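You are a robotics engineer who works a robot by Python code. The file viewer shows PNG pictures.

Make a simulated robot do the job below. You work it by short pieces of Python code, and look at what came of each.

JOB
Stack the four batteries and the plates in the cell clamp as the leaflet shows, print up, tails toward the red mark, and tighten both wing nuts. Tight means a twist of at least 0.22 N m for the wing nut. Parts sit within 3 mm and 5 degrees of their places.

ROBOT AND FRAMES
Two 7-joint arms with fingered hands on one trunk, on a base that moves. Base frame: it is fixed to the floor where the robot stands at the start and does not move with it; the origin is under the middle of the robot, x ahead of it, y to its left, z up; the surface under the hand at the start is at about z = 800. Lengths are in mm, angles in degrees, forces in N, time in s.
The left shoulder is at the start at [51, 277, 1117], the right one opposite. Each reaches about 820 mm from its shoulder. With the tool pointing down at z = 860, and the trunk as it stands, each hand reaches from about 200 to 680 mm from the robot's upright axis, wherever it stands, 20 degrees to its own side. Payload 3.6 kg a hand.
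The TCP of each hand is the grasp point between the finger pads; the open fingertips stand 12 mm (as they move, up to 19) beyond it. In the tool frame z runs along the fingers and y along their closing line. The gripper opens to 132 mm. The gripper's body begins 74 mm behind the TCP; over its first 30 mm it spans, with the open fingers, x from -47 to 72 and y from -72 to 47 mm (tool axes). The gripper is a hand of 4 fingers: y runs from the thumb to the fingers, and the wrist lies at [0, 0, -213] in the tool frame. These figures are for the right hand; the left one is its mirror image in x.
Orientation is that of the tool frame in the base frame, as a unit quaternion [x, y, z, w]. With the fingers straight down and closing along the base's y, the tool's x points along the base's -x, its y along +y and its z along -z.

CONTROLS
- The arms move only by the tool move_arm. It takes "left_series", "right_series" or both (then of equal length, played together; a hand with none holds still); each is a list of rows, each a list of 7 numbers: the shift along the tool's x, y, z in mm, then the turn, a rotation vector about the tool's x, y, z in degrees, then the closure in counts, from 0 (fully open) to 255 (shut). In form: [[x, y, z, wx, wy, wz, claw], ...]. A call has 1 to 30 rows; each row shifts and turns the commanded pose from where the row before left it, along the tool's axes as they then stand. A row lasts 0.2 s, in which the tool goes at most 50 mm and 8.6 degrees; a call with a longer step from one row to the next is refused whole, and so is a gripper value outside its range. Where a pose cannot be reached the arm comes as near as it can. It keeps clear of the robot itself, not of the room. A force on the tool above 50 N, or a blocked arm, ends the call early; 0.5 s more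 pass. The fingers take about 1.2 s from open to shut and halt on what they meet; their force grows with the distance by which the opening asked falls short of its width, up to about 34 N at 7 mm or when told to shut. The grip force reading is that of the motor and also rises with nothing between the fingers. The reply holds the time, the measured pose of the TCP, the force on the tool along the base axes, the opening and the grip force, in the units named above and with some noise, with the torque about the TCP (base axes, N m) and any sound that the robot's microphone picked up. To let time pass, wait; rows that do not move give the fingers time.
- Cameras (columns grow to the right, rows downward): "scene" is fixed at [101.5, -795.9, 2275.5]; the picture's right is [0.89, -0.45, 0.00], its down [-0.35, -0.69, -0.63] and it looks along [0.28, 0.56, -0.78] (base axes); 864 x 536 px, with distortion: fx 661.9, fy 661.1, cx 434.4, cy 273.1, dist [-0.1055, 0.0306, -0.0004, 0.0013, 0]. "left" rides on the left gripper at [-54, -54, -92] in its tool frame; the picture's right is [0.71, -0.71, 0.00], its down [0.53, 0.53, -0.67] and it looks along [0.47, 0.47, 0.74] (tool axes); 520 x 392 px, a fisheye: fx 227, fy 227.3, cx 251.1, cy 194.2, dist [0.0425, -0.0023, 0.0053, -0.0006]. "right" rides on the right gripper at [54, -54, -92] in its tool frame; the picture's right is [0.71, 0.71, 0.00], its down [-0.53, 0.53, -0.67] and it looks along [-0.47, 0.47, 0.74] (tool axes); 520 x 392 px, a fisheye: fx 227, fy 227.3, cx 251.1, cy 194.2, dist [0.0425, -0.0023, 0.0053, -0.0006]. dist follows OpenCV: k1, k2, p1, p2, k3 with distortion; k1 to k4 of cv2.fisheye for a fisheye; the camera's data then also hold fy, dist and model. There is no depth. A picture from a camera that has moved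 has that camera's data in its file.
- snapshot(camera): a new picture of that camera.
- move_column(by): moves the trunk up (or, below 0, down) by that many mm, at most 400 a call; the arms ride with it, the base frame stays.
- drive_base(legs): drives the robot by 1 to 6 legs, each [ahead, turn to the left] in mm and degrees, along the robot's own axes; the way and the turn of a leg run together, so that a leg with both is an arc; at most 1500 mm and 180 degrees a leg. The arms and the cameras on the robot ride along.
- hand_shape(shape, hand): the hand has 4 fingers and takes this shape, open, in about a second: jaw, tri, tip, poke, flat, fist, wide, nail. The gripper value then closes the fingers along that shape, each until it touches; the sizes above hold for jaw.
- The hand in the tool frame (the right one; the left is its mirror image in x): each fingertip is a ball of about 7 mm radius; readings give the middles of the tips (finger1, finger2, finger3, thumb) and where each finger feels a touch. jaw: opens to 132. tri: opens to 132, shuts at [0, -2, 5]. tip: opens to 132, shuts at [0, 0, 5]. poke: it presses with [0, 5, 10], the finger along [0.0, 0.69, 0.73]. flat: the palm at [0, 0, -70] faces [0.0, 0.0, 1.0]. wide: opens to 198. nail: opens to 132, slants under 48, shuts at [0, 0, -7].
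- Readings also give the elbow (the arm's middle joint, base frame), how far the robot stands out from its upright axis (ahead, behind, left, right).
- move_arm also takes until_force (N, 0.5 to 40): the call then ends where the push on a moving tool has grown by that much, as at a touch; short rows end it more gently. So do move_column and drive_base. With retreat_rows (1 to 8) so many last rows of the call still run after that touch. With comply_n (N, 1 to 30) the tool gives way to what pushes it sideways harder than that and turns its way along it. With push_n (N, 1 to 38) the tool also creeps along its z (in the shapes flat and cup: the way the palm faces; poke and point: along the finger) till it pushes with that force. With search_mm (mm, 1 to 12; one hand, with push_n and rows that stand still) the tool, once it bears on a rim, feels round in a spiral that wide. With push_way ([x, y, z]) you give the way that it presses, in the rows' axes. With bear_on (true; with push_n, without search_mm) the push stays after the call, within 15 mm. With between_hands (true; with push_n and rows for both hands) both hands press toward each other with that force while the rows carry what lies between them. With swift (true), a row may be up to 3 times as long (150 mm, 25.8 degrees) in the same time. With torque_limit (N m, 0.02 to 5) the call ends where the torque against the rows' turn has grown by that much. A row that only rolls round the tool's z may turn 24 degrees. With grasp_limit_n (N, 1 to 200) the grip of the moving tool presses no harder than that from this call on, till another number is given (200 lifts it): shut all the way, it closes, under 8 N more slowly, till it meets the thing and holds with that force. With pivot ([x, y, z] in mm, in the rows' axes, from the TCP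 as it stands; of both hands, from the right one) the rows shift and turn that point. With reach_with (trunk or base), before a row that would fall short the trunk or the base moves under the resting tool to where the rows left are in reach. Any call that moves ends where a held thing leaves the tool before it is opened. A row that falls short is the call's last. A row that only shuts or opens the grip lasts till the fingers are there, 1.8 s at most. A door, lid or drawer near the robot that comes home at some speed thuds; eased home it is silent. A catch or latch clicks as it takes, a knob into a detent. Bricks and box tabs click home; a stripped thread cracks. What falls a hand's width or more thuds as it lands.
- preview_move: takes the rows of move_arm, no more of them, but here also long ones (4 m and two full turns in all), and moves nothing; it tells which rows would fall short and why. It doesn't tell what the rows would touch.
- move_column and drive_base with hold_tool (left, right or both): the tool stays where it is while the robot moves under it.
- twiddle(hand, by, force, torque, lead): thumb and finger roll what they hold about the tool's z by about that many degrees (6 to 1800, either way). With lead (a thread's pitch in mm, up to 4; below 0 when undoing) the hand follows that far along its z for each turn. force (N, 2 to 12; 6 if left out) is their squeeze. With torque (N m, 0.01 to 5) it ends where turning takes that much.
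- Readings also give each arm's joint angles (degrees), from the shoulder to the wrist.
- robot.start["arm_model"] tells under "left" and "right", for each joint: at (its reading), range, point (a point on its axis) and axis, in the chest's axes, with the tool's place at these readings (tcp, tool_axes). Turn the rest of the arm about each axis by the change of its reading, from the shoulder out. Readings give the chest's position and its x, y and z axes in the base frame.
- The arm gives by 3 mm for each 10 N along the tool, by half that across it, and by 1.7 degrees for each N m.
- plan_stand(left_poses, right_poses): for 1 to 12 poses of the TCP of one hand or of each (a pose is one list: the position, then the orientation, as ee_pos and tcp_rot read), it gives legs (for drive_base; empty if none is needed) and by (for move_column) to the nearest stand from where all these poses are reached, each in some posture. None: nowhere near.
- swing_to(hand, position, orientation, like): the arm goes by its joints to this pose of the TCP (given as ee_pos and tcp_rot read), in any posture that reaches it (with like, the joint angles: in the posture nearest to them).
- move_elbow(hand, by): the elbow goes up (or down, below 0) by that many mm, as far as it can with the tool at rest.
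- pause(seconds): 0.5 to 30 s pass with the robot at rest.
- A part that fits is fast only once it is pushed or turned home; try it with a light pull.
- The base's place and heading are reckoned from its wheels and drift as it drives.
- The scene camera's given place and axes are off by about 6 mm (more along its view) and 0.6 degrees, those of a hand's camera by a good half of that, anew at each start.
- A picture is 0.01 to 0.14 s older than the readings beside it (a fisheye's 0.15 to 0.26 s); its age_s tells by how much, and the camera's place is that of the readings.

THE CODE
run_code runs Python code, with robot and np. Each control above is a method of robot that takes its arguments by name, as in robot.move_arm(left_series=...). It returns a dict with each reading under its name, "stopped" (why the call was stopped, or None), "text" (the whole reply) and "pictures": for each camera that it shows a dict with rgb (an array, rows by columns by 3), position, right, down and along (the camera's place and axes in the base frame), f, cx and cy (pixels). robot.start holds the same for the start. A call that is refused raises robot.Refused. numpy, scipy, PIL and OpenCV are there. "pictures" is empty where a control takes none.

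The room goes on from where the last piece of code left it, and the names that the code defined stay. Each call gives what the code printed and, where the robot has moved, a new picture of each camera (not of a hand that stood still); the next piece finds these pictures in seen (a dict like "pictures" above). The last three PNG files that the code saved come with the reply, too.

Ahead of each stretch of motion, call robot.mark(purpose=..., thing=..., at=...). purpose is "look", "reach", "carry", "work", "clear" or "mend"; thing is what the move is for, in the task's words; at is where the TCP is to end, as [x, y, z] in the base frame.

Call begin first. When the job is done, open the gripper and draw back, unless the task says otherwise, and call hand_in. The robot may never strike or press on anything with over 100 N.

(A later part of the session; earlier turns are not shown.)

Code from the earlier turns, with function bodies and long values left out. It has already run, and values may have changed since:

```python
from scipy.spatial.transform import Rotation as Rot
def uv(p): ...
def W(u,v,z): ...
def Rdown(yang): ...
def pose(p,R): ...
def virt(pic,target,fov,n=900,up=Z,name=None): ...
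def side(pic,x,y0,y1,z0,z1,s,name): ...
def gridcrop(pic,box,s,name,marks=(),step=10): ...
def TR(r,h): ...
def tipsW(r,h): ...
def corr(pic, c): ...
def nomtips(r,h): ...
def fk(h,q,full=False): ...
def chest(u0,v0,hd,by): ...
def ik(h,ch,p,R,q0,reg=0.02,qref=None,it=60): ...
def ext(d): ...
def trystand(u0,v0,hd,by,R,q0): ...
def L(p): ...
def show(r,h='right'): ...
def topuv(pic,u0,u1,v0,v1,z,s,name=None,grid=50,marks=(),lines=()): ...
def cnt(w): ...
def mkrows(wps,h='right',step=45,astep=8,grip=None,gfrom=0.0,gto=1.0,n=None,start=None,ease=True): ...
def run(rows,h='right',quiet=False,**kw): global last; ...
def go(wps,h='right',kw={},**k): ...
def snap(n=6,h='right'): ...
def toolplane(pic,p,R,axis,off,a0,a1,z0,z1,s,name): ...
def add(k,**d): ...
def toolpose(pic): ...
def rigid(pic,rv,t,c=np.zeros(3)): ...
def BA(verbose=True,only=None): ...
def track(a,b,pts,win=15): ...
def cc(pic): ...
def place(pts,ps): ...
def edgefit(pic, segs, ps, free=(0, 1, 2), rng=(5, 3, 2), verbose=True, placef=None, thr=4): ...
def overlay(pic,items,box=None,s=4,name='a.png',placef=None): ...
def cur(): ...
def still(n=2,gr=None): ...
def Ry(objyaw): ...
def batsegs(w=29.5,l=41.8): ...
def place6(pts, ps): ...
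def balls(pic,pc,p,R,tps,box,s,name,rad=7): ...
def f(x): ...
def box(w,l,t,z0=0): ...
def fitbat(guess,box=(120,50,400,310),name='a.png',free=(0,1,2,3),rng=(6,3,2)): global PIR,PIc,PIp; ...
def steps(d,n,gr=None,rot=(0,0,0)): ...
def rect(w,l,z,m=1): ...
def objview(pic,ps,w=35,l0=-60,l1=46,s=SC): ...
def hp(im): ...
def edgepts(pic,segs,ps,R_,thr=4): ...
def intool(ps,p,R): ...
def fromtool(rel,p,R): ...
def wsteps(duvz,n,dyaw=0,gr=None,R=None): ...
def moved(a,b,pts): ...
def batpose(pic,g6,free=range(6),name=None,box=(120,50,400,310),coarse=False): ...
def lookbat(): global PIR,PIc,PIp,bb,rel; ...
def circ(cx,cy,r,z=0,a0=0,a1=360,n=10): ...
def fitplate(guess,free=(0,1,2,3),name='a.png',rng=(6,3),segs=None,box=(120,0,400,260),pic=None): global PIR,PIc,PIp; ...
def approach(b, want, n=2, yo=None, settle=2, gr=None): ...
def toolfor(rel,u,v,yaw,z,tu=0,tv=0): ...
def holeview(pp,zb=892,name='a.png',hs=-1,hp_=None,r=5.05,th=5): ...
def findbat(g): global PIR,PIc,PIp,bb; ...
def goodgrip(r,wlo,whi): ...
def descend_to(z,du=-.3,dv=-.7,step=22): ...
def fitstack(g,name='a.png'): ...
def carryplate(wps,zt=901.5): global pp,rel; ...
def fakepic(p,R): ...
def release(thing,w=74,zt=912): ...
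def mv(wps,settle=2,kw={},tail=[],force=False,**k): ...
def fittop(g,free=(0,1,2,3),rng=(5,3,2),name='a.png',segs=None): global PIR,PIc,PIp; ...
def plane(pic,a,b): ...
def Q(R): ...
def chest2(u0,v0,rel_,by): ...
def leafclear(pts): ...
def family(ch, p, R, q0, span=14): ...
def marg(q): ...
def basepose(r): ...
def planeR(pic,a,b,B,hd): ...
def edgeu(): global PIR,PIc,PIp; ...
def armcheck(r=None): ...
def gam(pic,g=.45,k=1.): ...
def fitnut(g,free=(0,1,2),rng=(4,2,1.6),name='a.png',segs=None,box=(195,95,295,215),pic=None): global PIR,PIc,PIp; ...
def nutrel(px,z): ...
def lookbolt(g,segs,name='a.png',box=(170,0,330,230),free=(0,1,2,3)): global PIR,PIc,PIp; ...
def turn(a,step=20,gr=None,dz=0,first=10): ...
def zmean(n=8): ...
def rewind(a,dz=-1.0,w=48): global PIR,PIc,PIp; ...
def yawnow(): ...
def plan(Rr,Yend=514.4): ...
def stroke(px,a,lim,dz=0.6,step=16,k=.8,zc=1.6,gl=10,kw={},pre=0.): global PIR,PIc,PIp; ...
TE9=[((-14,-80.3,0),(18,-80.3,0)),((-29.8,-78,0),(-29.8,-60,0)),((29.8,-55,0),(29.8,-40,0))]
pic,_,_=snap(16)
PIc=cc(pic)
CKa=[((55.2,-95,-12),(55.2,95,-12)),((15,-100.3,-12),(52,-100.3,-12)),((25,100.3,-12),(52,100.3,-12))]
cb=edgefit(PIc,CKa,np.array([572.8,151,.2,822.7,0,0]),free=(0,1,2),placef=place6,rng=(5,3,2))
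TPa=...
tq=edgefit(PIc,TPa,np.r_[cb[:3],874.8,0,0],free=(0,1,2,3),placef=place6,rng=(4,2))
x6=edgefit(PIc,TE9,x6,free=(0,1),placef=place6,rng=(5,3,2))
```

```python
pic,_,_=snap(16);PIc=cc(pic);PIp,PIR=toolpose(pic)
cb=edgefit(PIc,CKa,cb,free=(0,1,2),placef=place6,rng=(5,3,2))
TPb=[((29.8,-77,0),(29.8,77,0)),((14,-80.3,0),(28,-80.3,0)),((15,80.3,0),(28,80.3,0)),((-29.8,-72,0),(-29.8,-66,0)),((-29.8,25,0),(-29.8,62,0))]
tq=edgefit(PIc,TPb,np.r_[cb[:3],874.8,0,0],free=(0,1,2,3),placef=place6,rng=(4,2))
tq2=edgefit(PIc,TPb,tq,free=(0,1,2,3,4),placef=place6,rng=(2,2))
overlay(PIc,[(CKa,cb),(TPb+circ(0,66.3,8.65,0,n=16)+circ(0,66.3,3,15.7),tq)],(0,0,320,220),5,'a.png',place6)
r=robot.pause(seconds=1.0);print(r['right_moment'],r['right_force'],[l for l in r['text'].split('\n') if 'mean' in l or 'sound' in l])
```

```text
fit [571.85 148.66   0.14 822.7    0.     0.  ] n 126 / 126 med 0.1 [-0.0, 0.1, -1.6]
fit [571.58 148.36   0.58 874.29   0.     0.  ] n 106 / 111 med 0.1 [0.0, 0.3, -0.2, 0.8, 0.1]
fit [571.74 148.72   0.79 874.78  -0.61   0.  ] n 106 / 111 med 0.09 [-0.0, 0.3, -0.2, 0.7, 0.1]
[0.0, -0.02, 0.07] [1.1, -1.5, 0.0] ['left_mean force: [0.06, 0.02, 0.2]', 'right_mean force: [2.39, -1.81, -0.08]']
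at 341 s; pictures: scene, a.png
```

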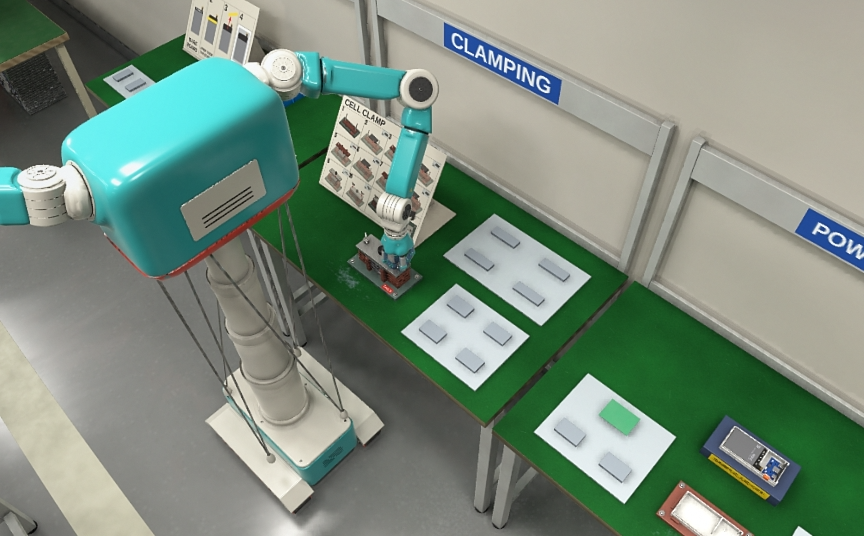

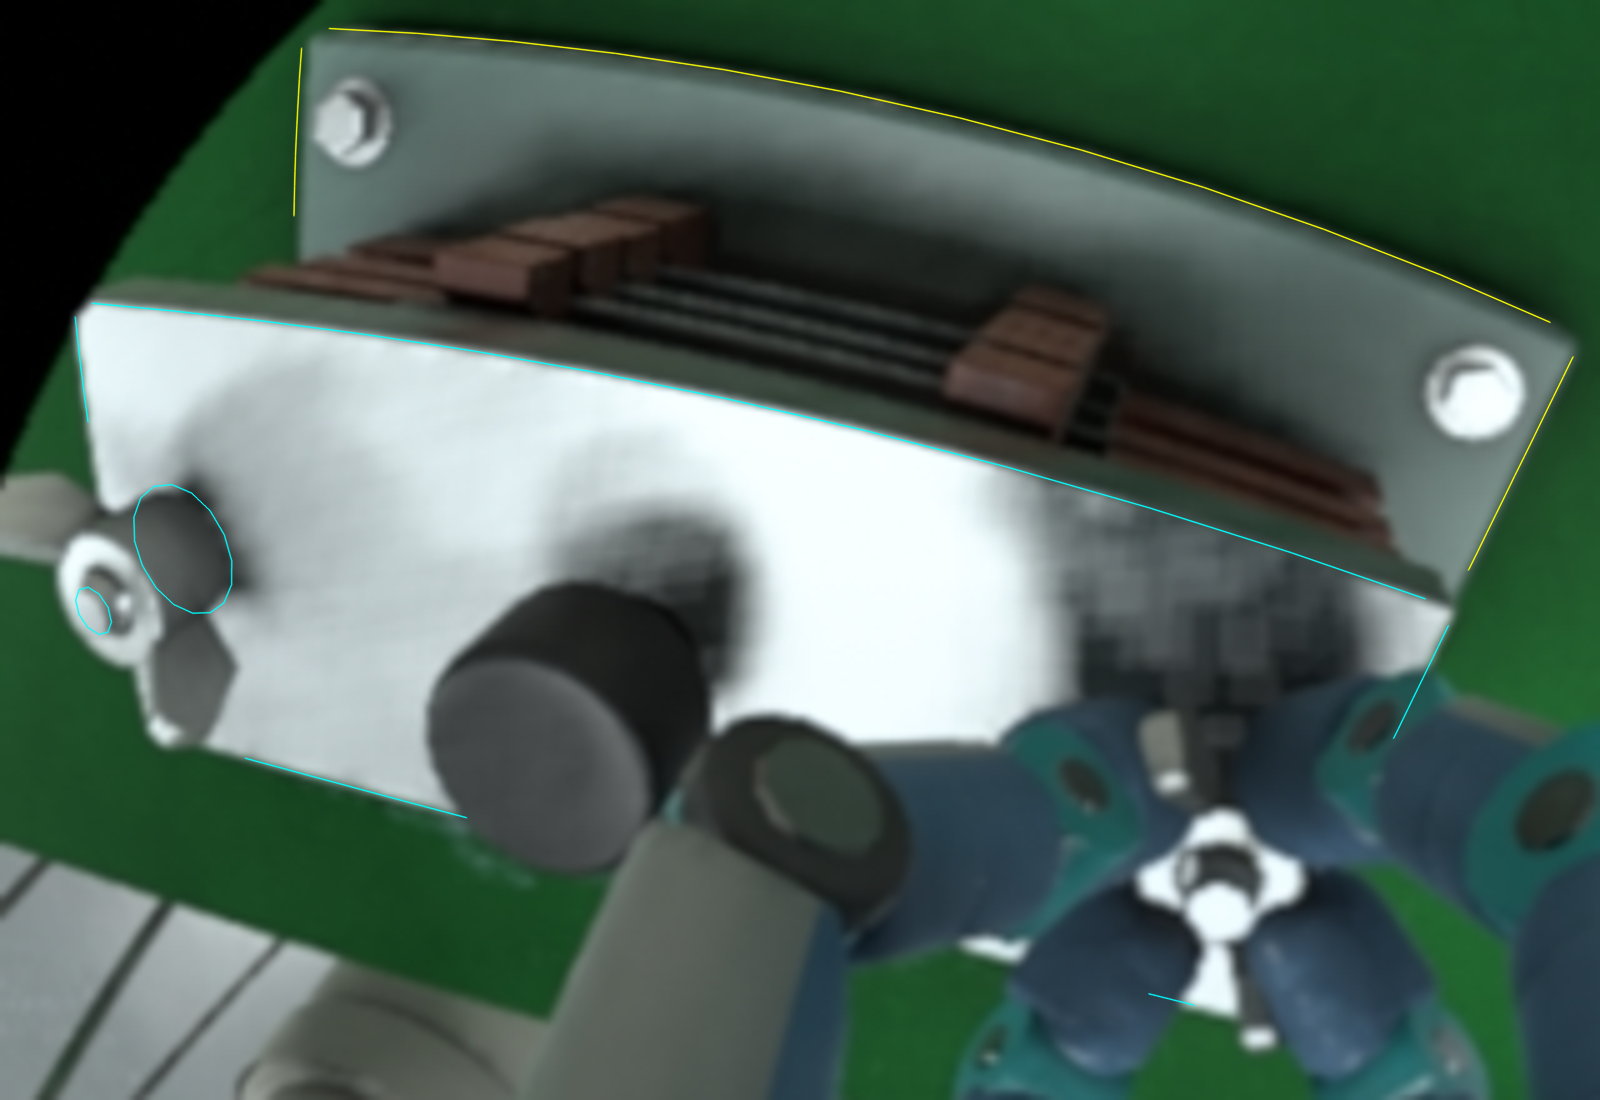

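```python
def torq(n=6):
    rs=[robot.move_arm(right_series=still(1)) for i in range(0)]
    r=robot.pause(seconds=.5);return r['right_moment'][2]
y0=yawnow()
r=run(turn(40,6)+still(3),torque_limit=0.07);print('turned',round((y0-yawnow())%360,1));armcheck()
s=robot.snapshot(camera='right');print(s.keys())
pic,_,_=snap(8);PIc=cc(pic);PIp,PIR=toolpose(pic)
gridcrop(PIc,(180,100,310,230),7,'a.png')
```

```text
t 343.7 stop: None | uvz [574.1  83.1 889.6] yaw 224.35 zax [ 0.    -0.006 -1.   ] F [-0.  -0.6  0.3] M [-0.01 -0.02  0.04] w 10.9 gf 7.3
   q [-60.3, 60.9, -62.8, 106.0, 127.7, 37.9, 167.1] elbow [ 727.  142. 1340.] tips [[11.9, 1.1, 6.0], [0.1, 13.1, 4.6], [-13.3, -0.6, 5.1], [-0.3, -11.0, 5.2]] {'right_touch': [[7.8, -1.0, 6.0], [-0.7, 9.1, 5.0], [-7.4, 1.6, 5.2], [-0.2, -7.5, 5.0]]}
   >> ["right joints allow a turn about the tool's z of: [10.0, -360.0]"]
turned 39.9
q [-60.3  60.9 -62.8 106.  127.7  37.9 167.1] elbow [ 728.  141. 1343.] leaflet clearance 223 chest z 1400.3
dict_keys(['stopped', 'text', 'taken', 'pictures'])
at 344 s; pictures: scene, right, a.png
```

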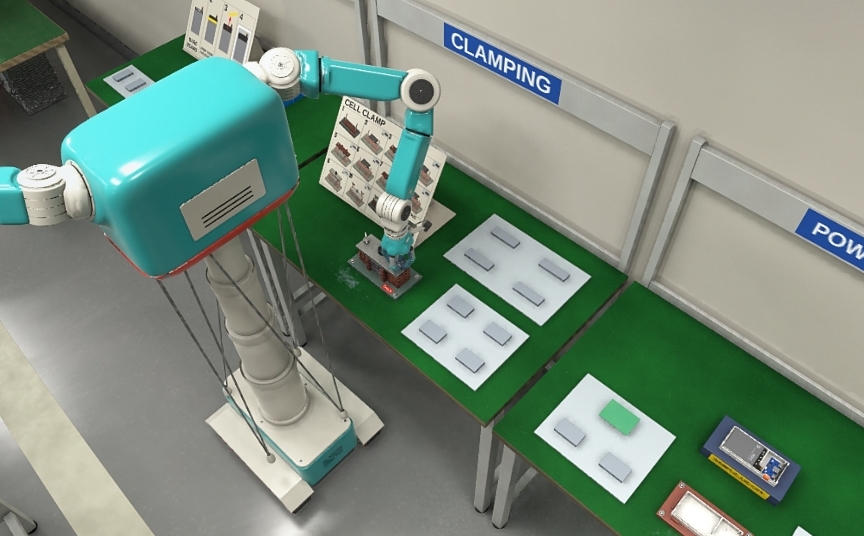

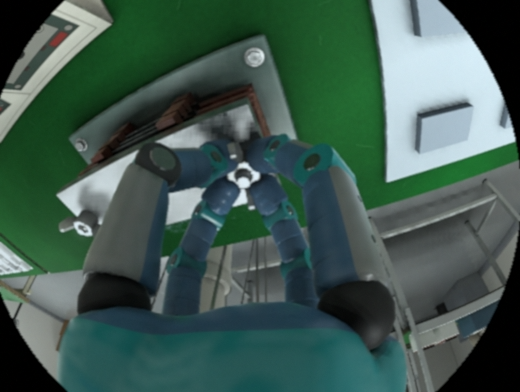

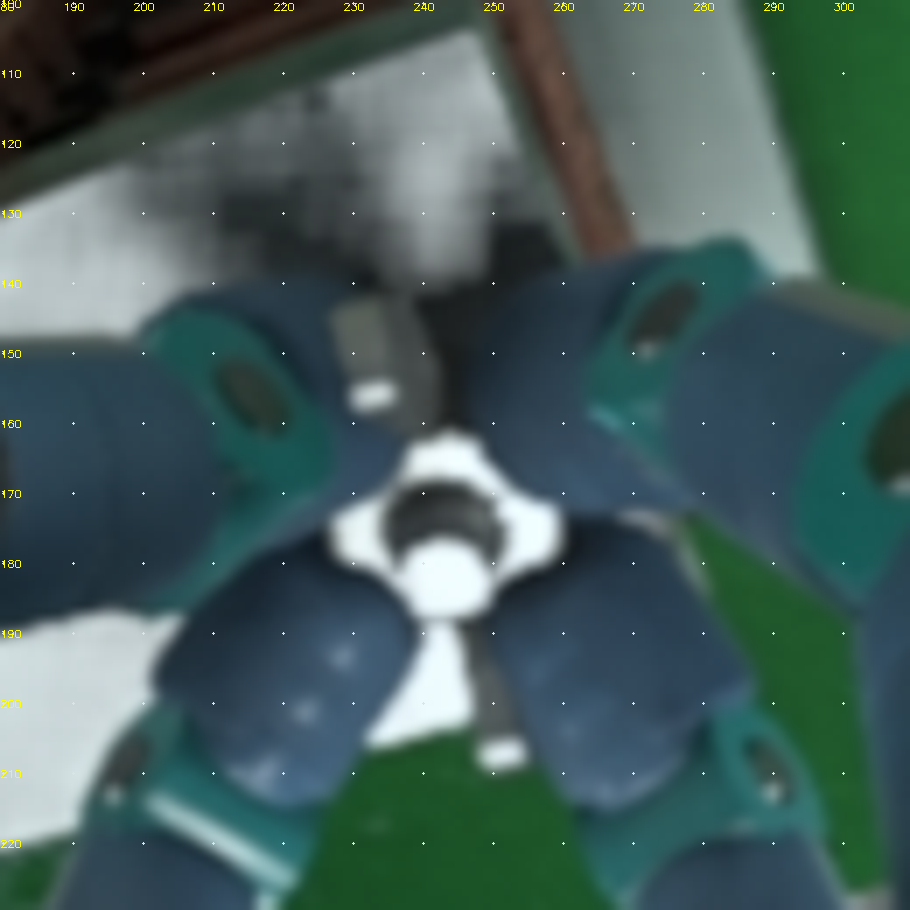

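```python
rewind(287,dz=0)
x6=edgefit(PIc,TE9,x6,free=(0,1),placef=place6,rng=(5,3,2))
overlay(gam(PIc,.8),[(TE9+circ(0,-66.3,8.65,0,n=16)+circ(0,-66.3,3,15.7)+rect(29.8,80.3,0),x6)],(170,100,320,310),5,'b.png',place6)
```

```text
>> ["right joints allow a turn about the tool's z of: [10.0, -360.0]"]
t 348.6 stop: None | uvz [572.7  84.9 890.7] yaw 151.18 zax [-0.003 -0.005 -1.   ] F [-0.7  0.4  0.5] M [ 0.01 -0.    0.  ] w 47.0 gf 0.2
   q [-16.2, 58.8, -124.0, 105.9, 132.2, 67.1, -89.7] elbow [ 751.  274. 1236.] tips [[31.1, -0.1, 5.1], [-0.1, 31.2, 4.7], [-30.8, -0.2, 5.8], [-0.3, -31.2, 6.3]] {}
   >> ["right joints allow a turn about the tool's z of: [300.0, -90.0]"]
q [ -16.2   58.8 -124.   105.9  132.2   67.1  -89.7] elbow [ 751.  273. 1234.] leaflet clearance 162 chest z 1400.7
[572.49  83.17 890.71]
fit [573.07 151.91   0.06 874.8    0.     0.  ] n 26 / 32 med 0.18 [-0.1, 0.0, -0.4]
at 349 s; pictures: scene, right, a.png, b.png
```

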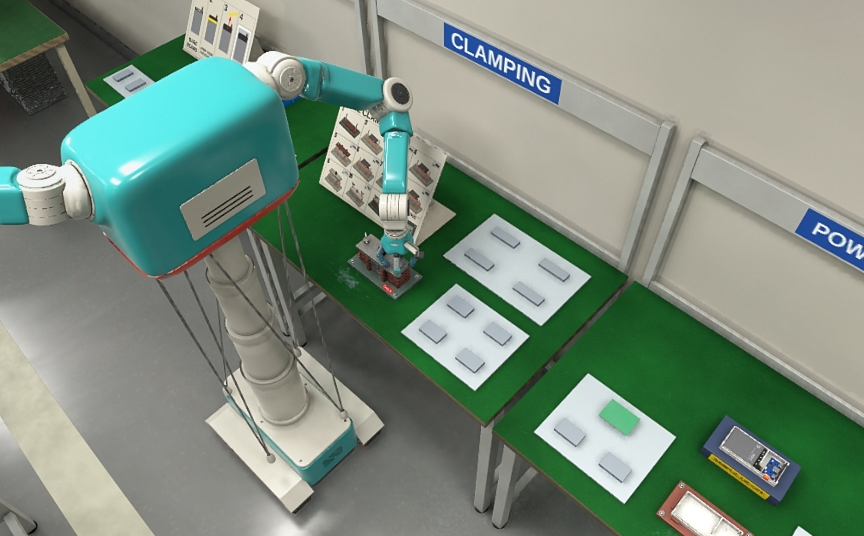

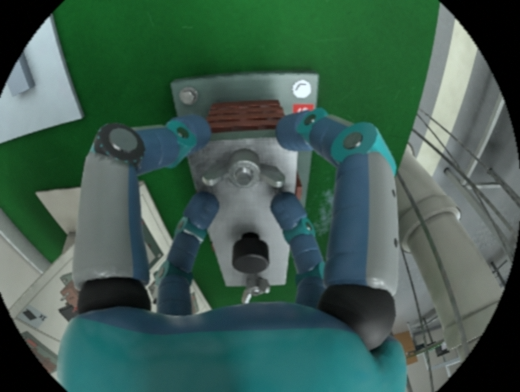

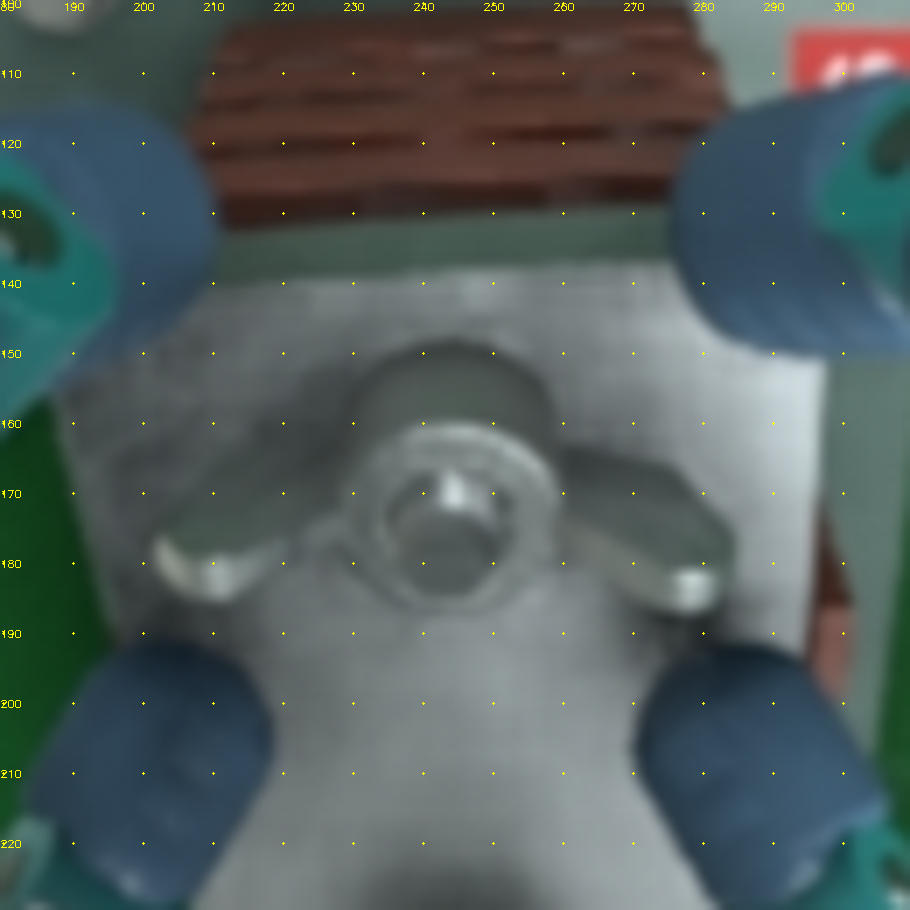

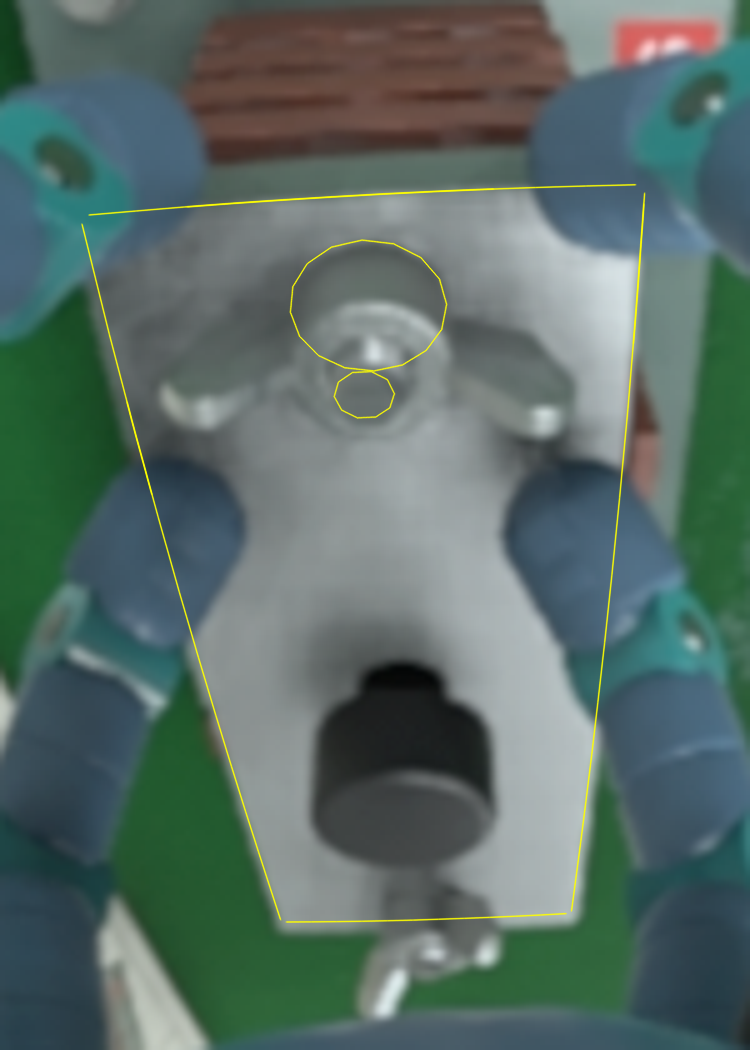

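```python
pic,_,_=snap(16);PIc=cc(pic);PIp,PIR=toolpose(pic)
TPc=[((-18,-80.3,0),(18,-80.3,0)),((-29.8,-76,0),(-29.8,-58,0)),((29.8,-68,0),(29.8,-48,0)),((-27,80.3,0),(-18,80.3,0)),((10,80.3,0),(27,80.3,0)),((29.8,25,0),(29.8,76,0)),((-29.8,35,0),(-29.8,76,0))]
a1=edgefit(PIc,TPc,x6,free=(0,1,2,3),placef=place6,rng=(4,2))
a2=edgefit(PIc,TPc,a1,free=(0,1,2,3,4),placef=place6,rng=(2,2))
CKb=[((-50,-100.3,-12),(50,-100.3,-12)),((-55.2,-98,-12),(-55.2,-75,-12)),((55.2,-98,-12),(55.2,-75,-12))]
cb2=edgefit(PIc,CKb,np.r_[a1[:3],822.7,0,0],free=(0,1,2),placef=place6,rng=(4,2))
overlay(gam(PIc,.8),[(TPc+circ(0,-66.3,8.65,0,n=16)+circ(0,66.3,8.65,0,n=16),a2),(CKb,cb2)],(160,60,330,310),5,'b.png',place6)
```

```text
fit [572.96 150.2    0.6  878.11   0.     0.  ] n 92 / 94 med 0.22 [0.0, -0.3, 0.3, 0.2, -0.1, -0.1, 0.3]
fit [572.98 150.46   0.6  877.9    0.23   0.  ] n 92 / 94 med 0.2 [0.1, -0.1, 0.0, -0.0, -0.3, -0.2, 0.2]
fit [573.04 152.16  -0.24 822.7    0.     0.  ] n 71 / 72 med 0.15 [-0.0, 0.1, -0.2]
at 349 s; pictures: b.png
```

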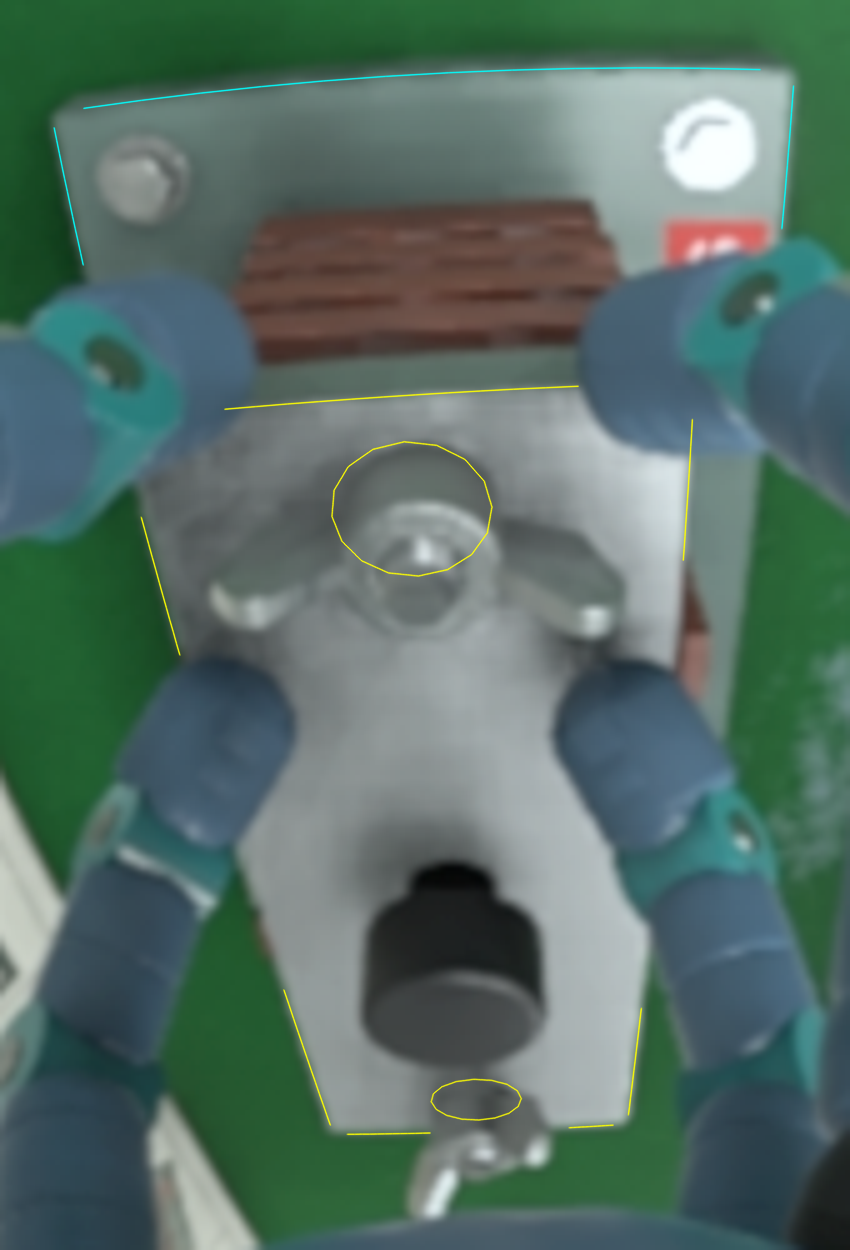

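```python
r=stroke([243.3,179.3],210,0.09,dz=0,step=8,zc=-3.2,k=.8,pre=0,gl=16)
```

```text
offset [ 0.25 -0.25]
t 350.7 stop: None | uvz [574.5  83.8 889.9] yaw 151.18 zax [-0.001 -0.004 -1.   ] F [ 2.4  0.4 -0.2] M [-0.   -0.01  0.07] w 11.7 gf 15.2
   q [-16.2, 58.8, -124.0, 105.8, 132.2, 67.1, -89.6] elbow [ 751.  274. 1236.] tips [[14.3, -1.1, 5.1], [0.0, 12.2, 4.8], [-11.0, -0.4, 4.4], [-0.3, -11.6, 5.1]] {'right_touch': [[10.4, -0.3, 4.7], [1.3, 8.9, 5.1], [-7.0, -0.4, 5.0], [1.5, -8.1, 5.0]]}
   >> ["right joints allow a turn about the tool's z of: [290.0, -90.0]"]
Traceback (most recent call last):
  File "code178", line 1, in <module>
    r=stroke([243.3,179.3],210,0.09,dz=0,step=8,zc=-3.2,k=.8,pre=0,gl=16)
  File "code165", line 7, in stroke
    r=run(turn(a,step,dz=dz)+still(3),torque_limit=lim,**kw)
  File "code16", line 30, in run
    r=robot.move_arm(**{h+'_series':rows},**kw);last=r;GR[h]=rows[-1][6]
Refused: the rows must be a list of 1 to 30 entries
at 351 s; pictures: scene, right
```

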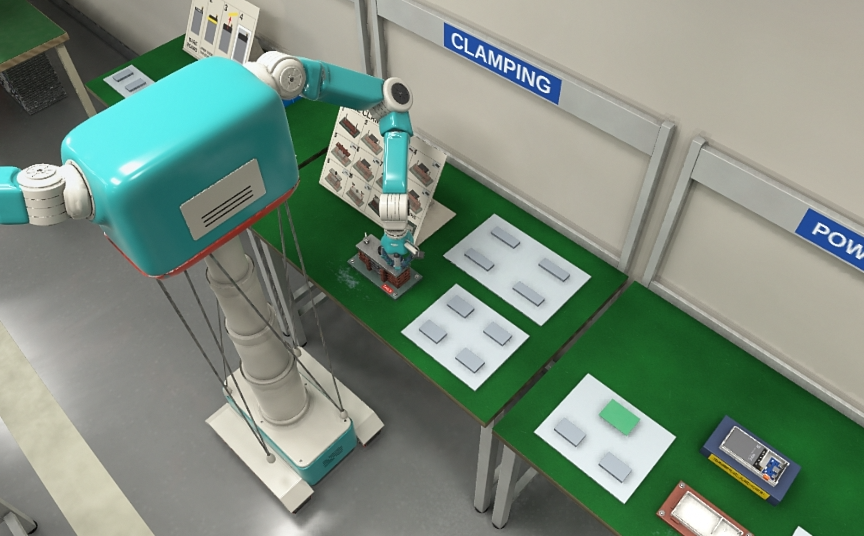

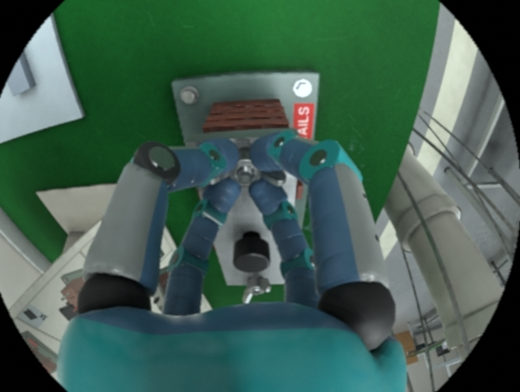

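```python
y0=yawnow()
r=run(turn(205,8.4)+still(3),torque_limit=0.09);print('turned',round((y0-yawnow())%360,1));armcheck()
pic,_,_=snap(8);PIc=cc(pic);PIp,PIR=toolpose(pic)
gridcrop(PIc,(180,100,310,230),7,'a.png')
```

```text
t 356.1 stop: stopped in row 21 (right hand): the torque grew by the amount asked; the commanded pose is now the measured one | uvz [572.   82.5 890.7] yaw 353.35 zax [-0.008 -0.007 -1.   ] F [ 0.2 -1.3 -0.2] M [-0.05  0.02  0.  ] w 11.6 gf 15.8
   q [-42.3, 64.6, -87.8, 106.3, 126.9, 49.6, 51.6] elbow [ 752.  195. 1298.] tips [[12.0, 0.1, 4.3], [0.0, 12.2, 4.8], [-11.0, -0.4, 4.4], [0.5, -10.8, 5.2]] {'right_touch': [[9.3, -0.9, 3.8], [0.6, 7.4, 4.8], [-6.8, -0.2, 5.7], [-0.9, -8.2, 4.9]]}
   >> ["right joints allow a turn about the tool's z of: [140.0, -250.0]", 'stopped in row 21 (right hand): the torque grew by the amount asked; the commanded pose is now the measured one']
turned 157.7
q [-42.3  64.6 -87.8 106.3 126.9  49.6  51.6] elbow [ 753.  196. 1302.] leaflet clearance 198 chest z 1399.1
at 356 s; pictures: scene, right, a.png
```

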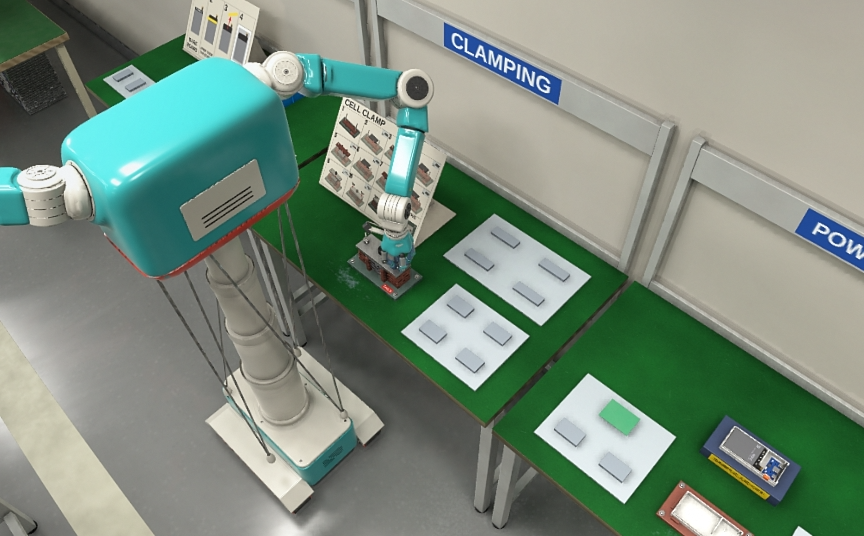

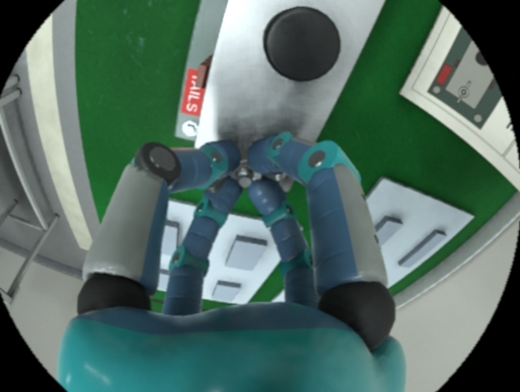

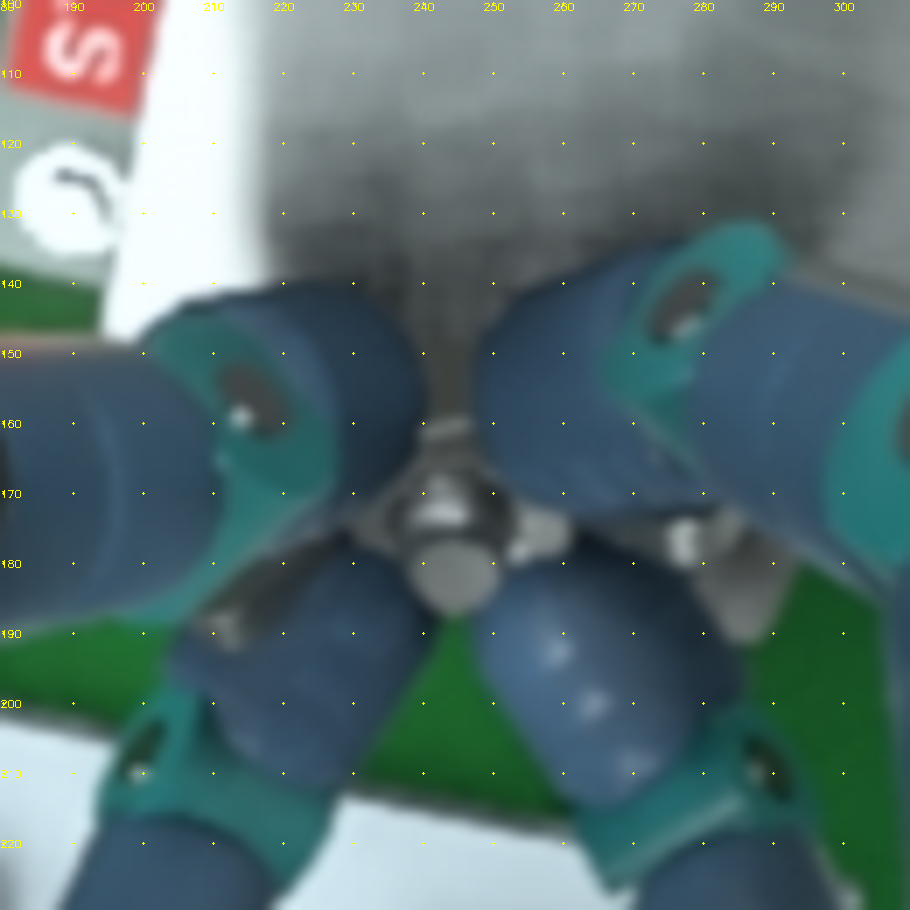

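```python
def feel(target,step=5,nmax=8,lim=None):
    tot=0;out=[]
    for i in range(nmax):
        r=robot.move_arm(right_series=[[0,0,0,0,0,step/2,255.]]*2+still(1))
        globals()['last']=r;tot+=step;m=r['right_moment'][2];out.append((tot,m,r['right_grip_width'],r['right_gripper_force']))
        ex=[l for l in r['text'].split('\n') if not l.startswith(('left_','right','time_s','trunk travel','robot x','stands out','chest '))]
        if ex: print(ex);break
        if m>=target: break
    print(out);return r
r=feel(0.14,5,6);show(r,'right')
pic,_,_=snap(8);PIc=cc(pic);PIp,PIR=toolpose(pic)
gridcrop(PIc,(180,100,310,230),7,'a.png')
```

```text
[(5, 0.15, 12.2, 16.2)]
t 358.0 stop: None | uvz [571.9  82.6 890.9] yaw 348.3 zax [-0.004 -0.001 -1.   ] F [-1.2 -1.2 -0.8] M [ 0.05 -0.02  0.15] w 12.2 gf 16.2
   q [-43.5, 64.4, -86.4, 106.3, 126.5, 49.4, 56.1] elbow [ 750.  190. 1304.] tips [[12.0, 0.1, 4.3], [0.2, 11.8, 3.9], [-11.0, -0.4, 4.4], [0.5, -10.8, 5.2]] {'right_touch': [[9.5, 0.3, 6.4], [-0.1, 7.8, 3.6], [-7.1, -0.8, 4.0], [0.4, -8.2, 5.5]]}
at 358 s; pictures: scene, right, a.png
```

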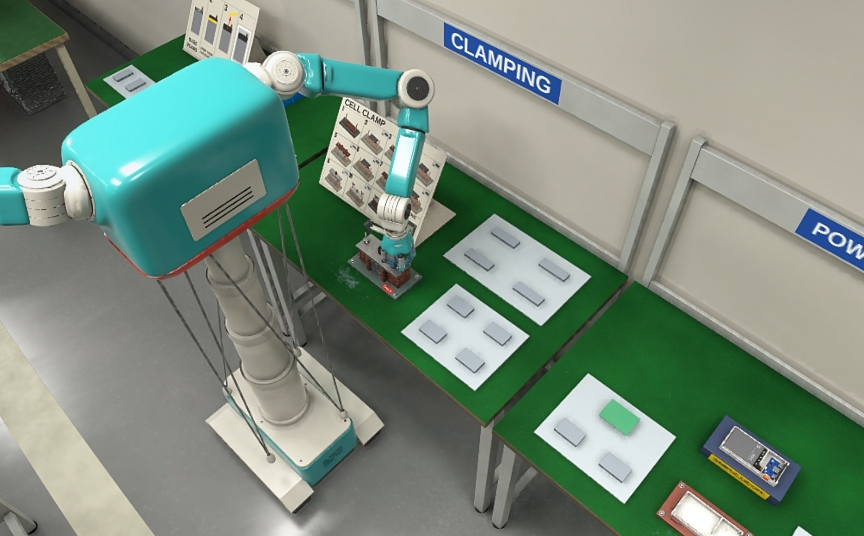

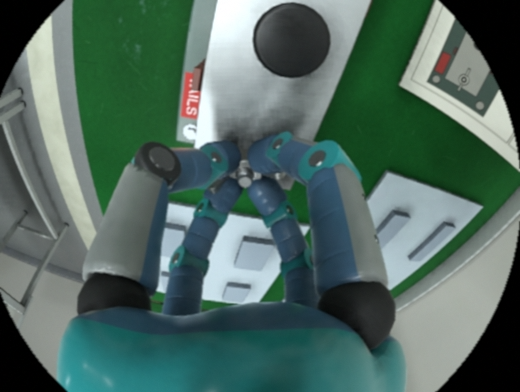

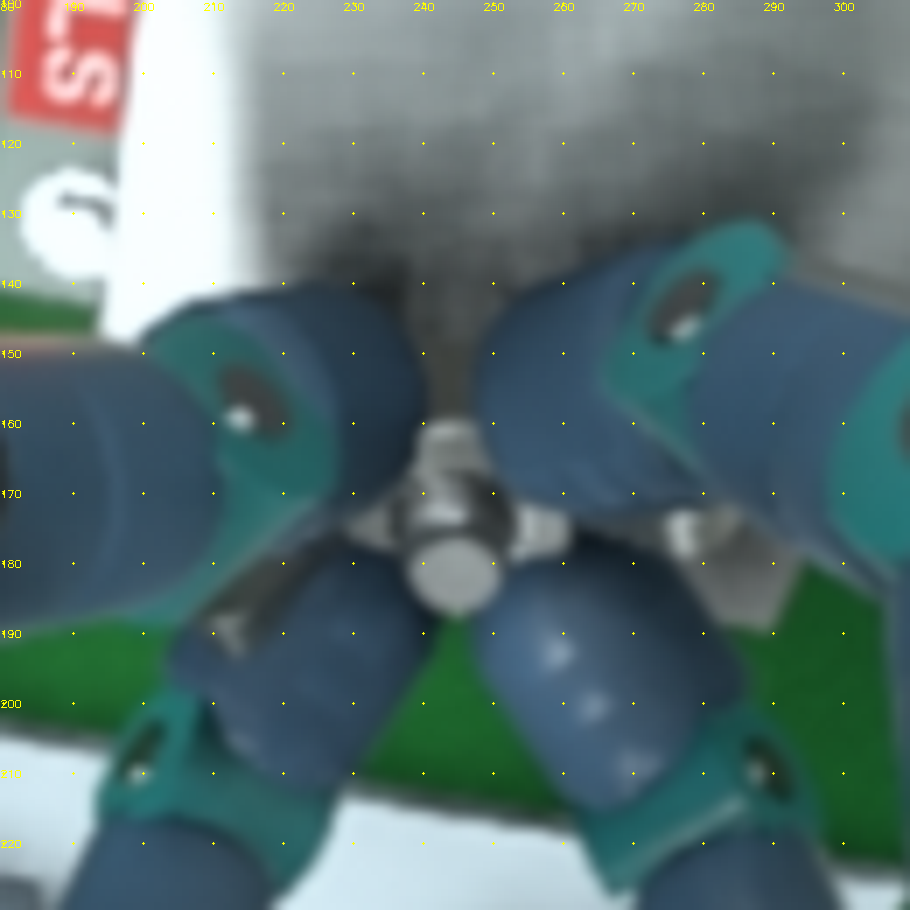

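```python
robot.mark(purpose='clear',thing='near wing nut',at=L(W(572,85,920)))
gg=cnt(48)
r=run(still(1,gg),quiet=True);assert r['right_grip_width']>40
c0=cur();y=yawnow()-360;Rr=130
pre=turn(-Rr,22.5,gr=gg)
R1_=c0[1]@Rot.from_euler('z',-Rr,degrees=True).as_matrix();Ye=205.4
yl=[y+Rr+(Ye-y-Rr)*k for k in (.18,.36,.6,.82,1)]
wp=[(W(572.5,86,915),Rdown(yl[0])),(W(572.5,110,927),Rdown(yl[1])),(W(572.5,185,927),Rdown(yl[2])),(W(572.5,216,915),Rdown(yl[3])),(W(572.3,217.3,893),Rdown(yl[4]))]
rows=pre+mkrows(wp,start=(c0[0],R1_),step=40,astep=8.2)+still(3,gg);t=robot.preview_move(right_series=rows)['text'];print(len(rows),t[:300])
if t.startswith('every'):
    robot.mark(purpose='reach',thing='far wing nut',at=L(W(572.3,217.3,890)))
    run(rows);armcheck()
    pic,_,_=snap(8);PIc=cc(pic);PIp,PIR=toolpose(pic);print(uv(PIp).round(2))
    gridcrop(PIc,(180,100,310,230),7,'a.png')
```

```text
>> ["right joints allow a turn about the tool's z of: [130.0, -260.0]"]
22 every row is in reach
right fingertips at the last pose, as now bent (base frame): [[481.0, 368.0, 888.0], [441.0, 383.0, 888.0], [455.0, 424.0, 888.0], [495.0, 409.0, 888.0]]
t 364.4 stop: None | uvz [573.3 219.3 892.6] yaw 205.42 zax [-0.003 -0.002 -1.   ] F [-0.4  0.1  0.2] M [ 0.02  0.03 -0.03] w 48.1 gf 0.1
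   q [8.1, 64.1, -131.2, 123.9, 148.2, 66.8, -149.7] elbow [ 768.  380. 1245.] tips [[29.1, -0.1, 5.9], [0.5, 29.9, 4.9], [-31.2, 0.0, 5.0], [0.2, -30.3, 5.2]] {}
   >> ["right joints allow a turn about the tool's z of: [360.0, -30.0]"]
q [   8.1   64.1 -131.2  123.9  148.2   66.8 -149.7] elbow [ 771.  382. 1245.] leaflet clearance 159 chest z 1399.2
[572.79 218.54 894.03]
at 364 s; pictures: scene, right, a.png
```

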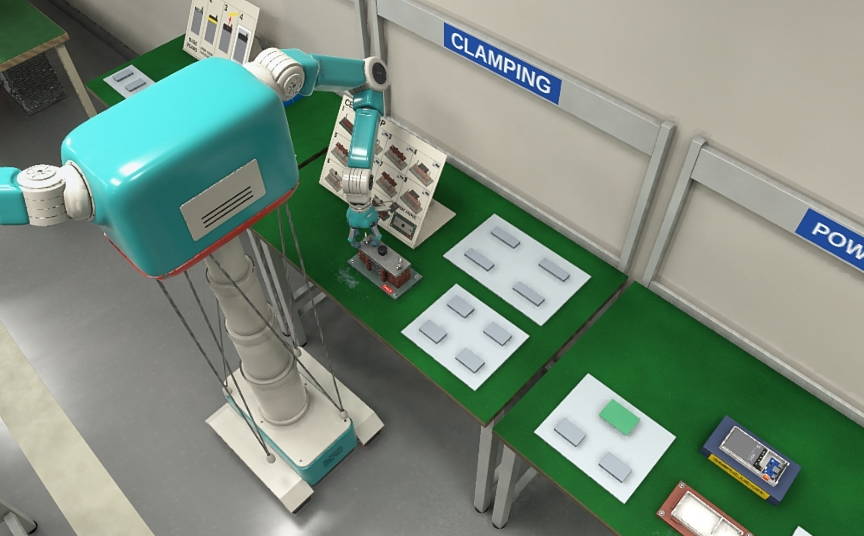

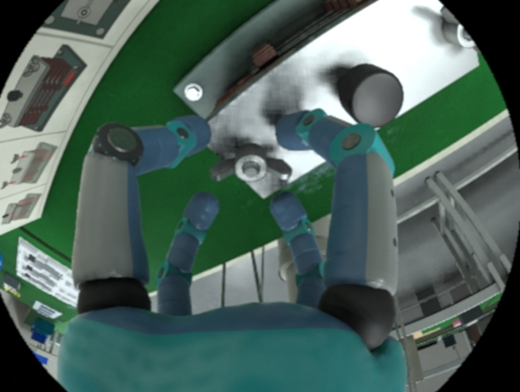

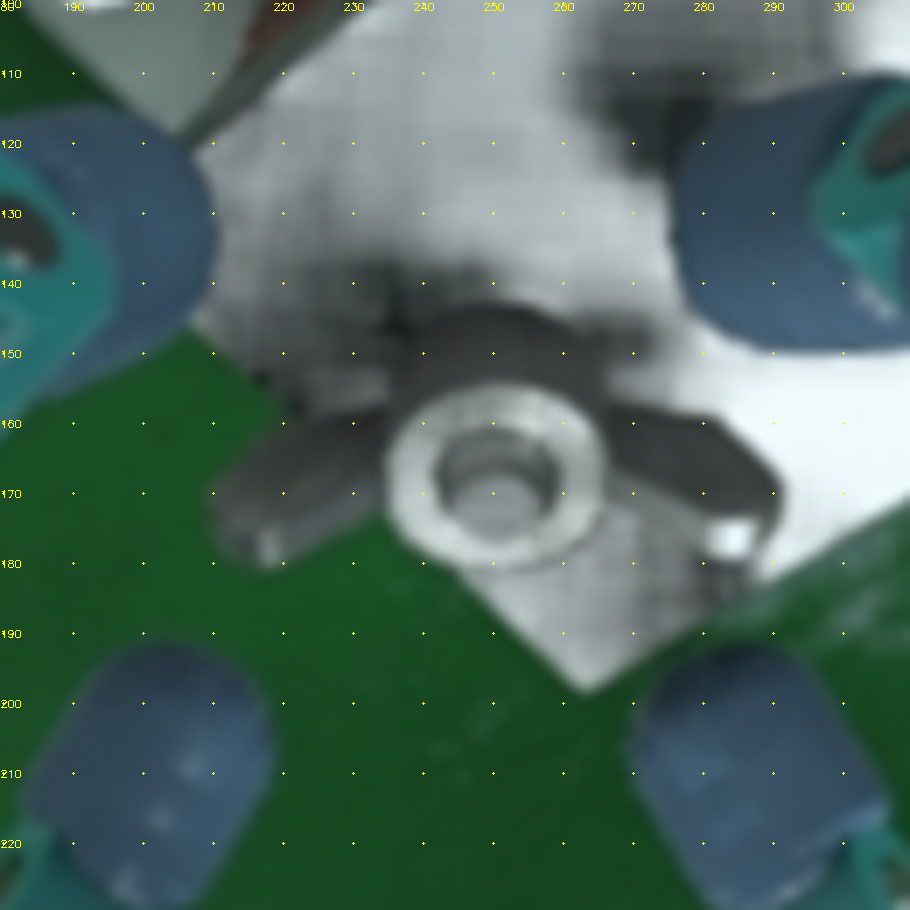

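```python
robot.mark(purpose='work',thing='far wing nut',at=L(W(572.3,217.3,890)))
d=nutrel([250.6,172],0.3);off=d[:2]-[-.4,.6];print(off)
run(steps([off[0],off[1],3.2],1)+still(2))
pic,_,_=snap(8);PIc=cc(pic);PIp,PIR=toolpose(pic);print(uv(PIp).round(2))
gridcrop(PIc,(180,100,310,230),7,'a.png')
```

```text
[3.96623901 0.96467676]
t 365.1 stop: None | uvz [572.9 214.8 889.7] yaw 205.42 zax [-0.003 -0.002 -1.   ] F [0.  0.1 0.9] M [-0.04 -0.02  0.07] w 48.1 gf 0.0
   q [7.5, 63.4, -131.0, 122.6, 147.9, 66.7, -149.2] elbow [ 764.  378. 1242.] tips [[29.1, -0.1, 5.9], [0.5, 29.9, 4.9], [-31.2, 0.0, 5.0], [0.2, -30.3, 5.2]] {}
   >> ["right joints allow a turn about the tool's z of: [360.0, -30.0]"]
[573.35 214.57 888.27]
at 365 s; pictures: scene, right, a.png
```

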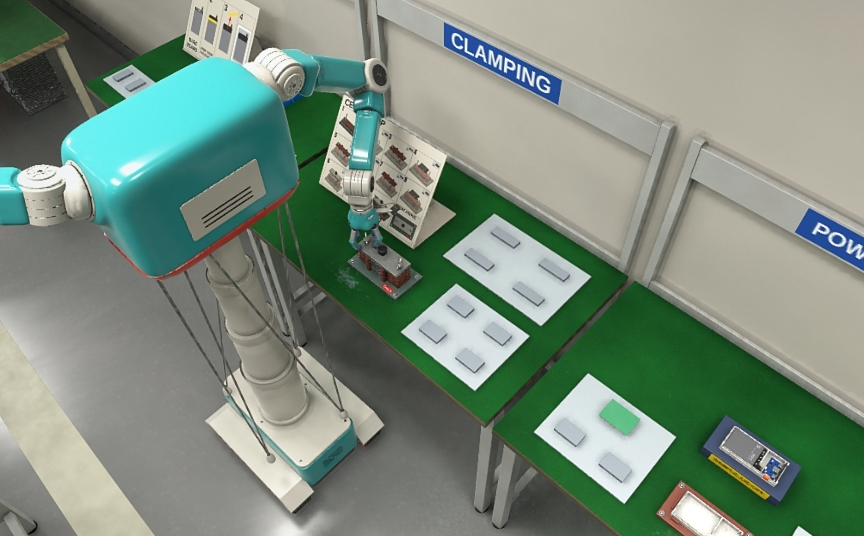

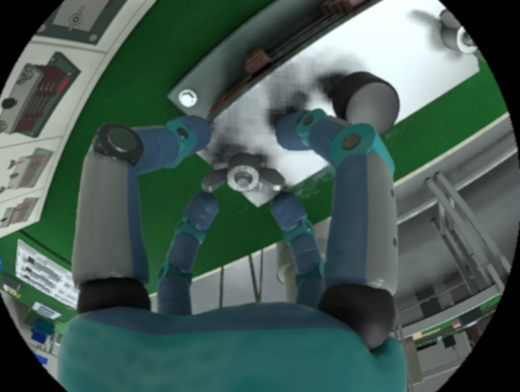

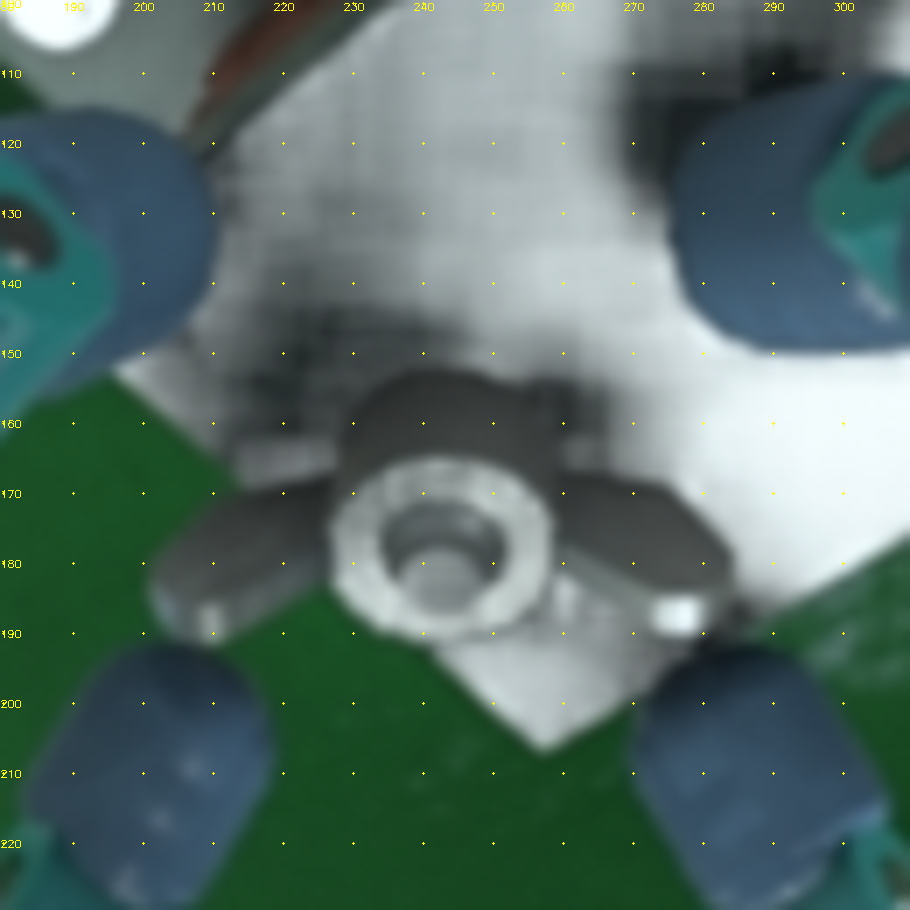

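```python
r=stroke([242.4,182.7],335,0.10,dz=0,step=14,zc=-4.3,k=.8,pre=-.8,gl=12)
```

```text
offset [-0.9  0.3]
t 367.4 stop: None | uvz [571.6 215.8 889.6] yaw 205.42 zax [-0.003 -0.002 -1.   ] F [-0.4  0.  -0.1] M [-0.01  0.   -0.03] w 13.8 gf 12.0
   q [7.5, 63.4, -131.0, 122.9, 148.0, 66.8, -149.4] elbow [ 769.  381. 1240.] tips [[12.7, 0.1, 5.4], [0.2, 11.9, 4.8], [-13.3, 0.3, 5.4], [0.0, -13.0, 4.8]] {'right_touch': [[7.7, -0.9, 4.2], [-0.1, 7.9, 5.3], [-8.3, -0.2, 5.6], [-0.6, -9.2, 5.4]]}
   >> ["right joints allow a turn about the tool's z of: [360.0, -30.0]"]
t 373.2 stop: stopped in row 21 (right hand): the torque grew by the amount asked; the commanded pose is now the measured one | uvz [573.3 215.2 888.9] yaw 286.68 zax [ 0.  0. -1.] F [2.6 0.6 0.6] M [-0.03 -0.01  0.  ] w 14.1 gf 12.0
   q [-46.4, 67.8, -62.2, 122.5, 156.6, 46.4, 85.8] elbow [ 764.  202. 1321.] tips [[11.4, 0.2, 3.7], [0.0, 12.4, 3.5], [-12.0, 0.2, 3.6], [0.2, -12.4, 3.7]] {'right_touch': [[7.7, -0.9, 3.5], [0.9, 8.1, 4.3], [-7.5, 1.2, 3.4], [-0.9, -9.4, 4.4]]}
   >> ["right joints allow a turn about the tool's z of: [100.0, -310.0]", 'stopped in row 21 (right hand): the torque grew by the amount asked; the commanded pose is now the measured one']
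[571.79 214.05 888.65] [573.49 214.   887.43] turned 278.7
q [-46.4  67.8 -62.2 122.5 156.6  46.4  85.8] elbow [ 763.  202. 1322.] leaflet clearance 201 chest z 1401.6
at 373 s; pictures: scene, right, a.png
```

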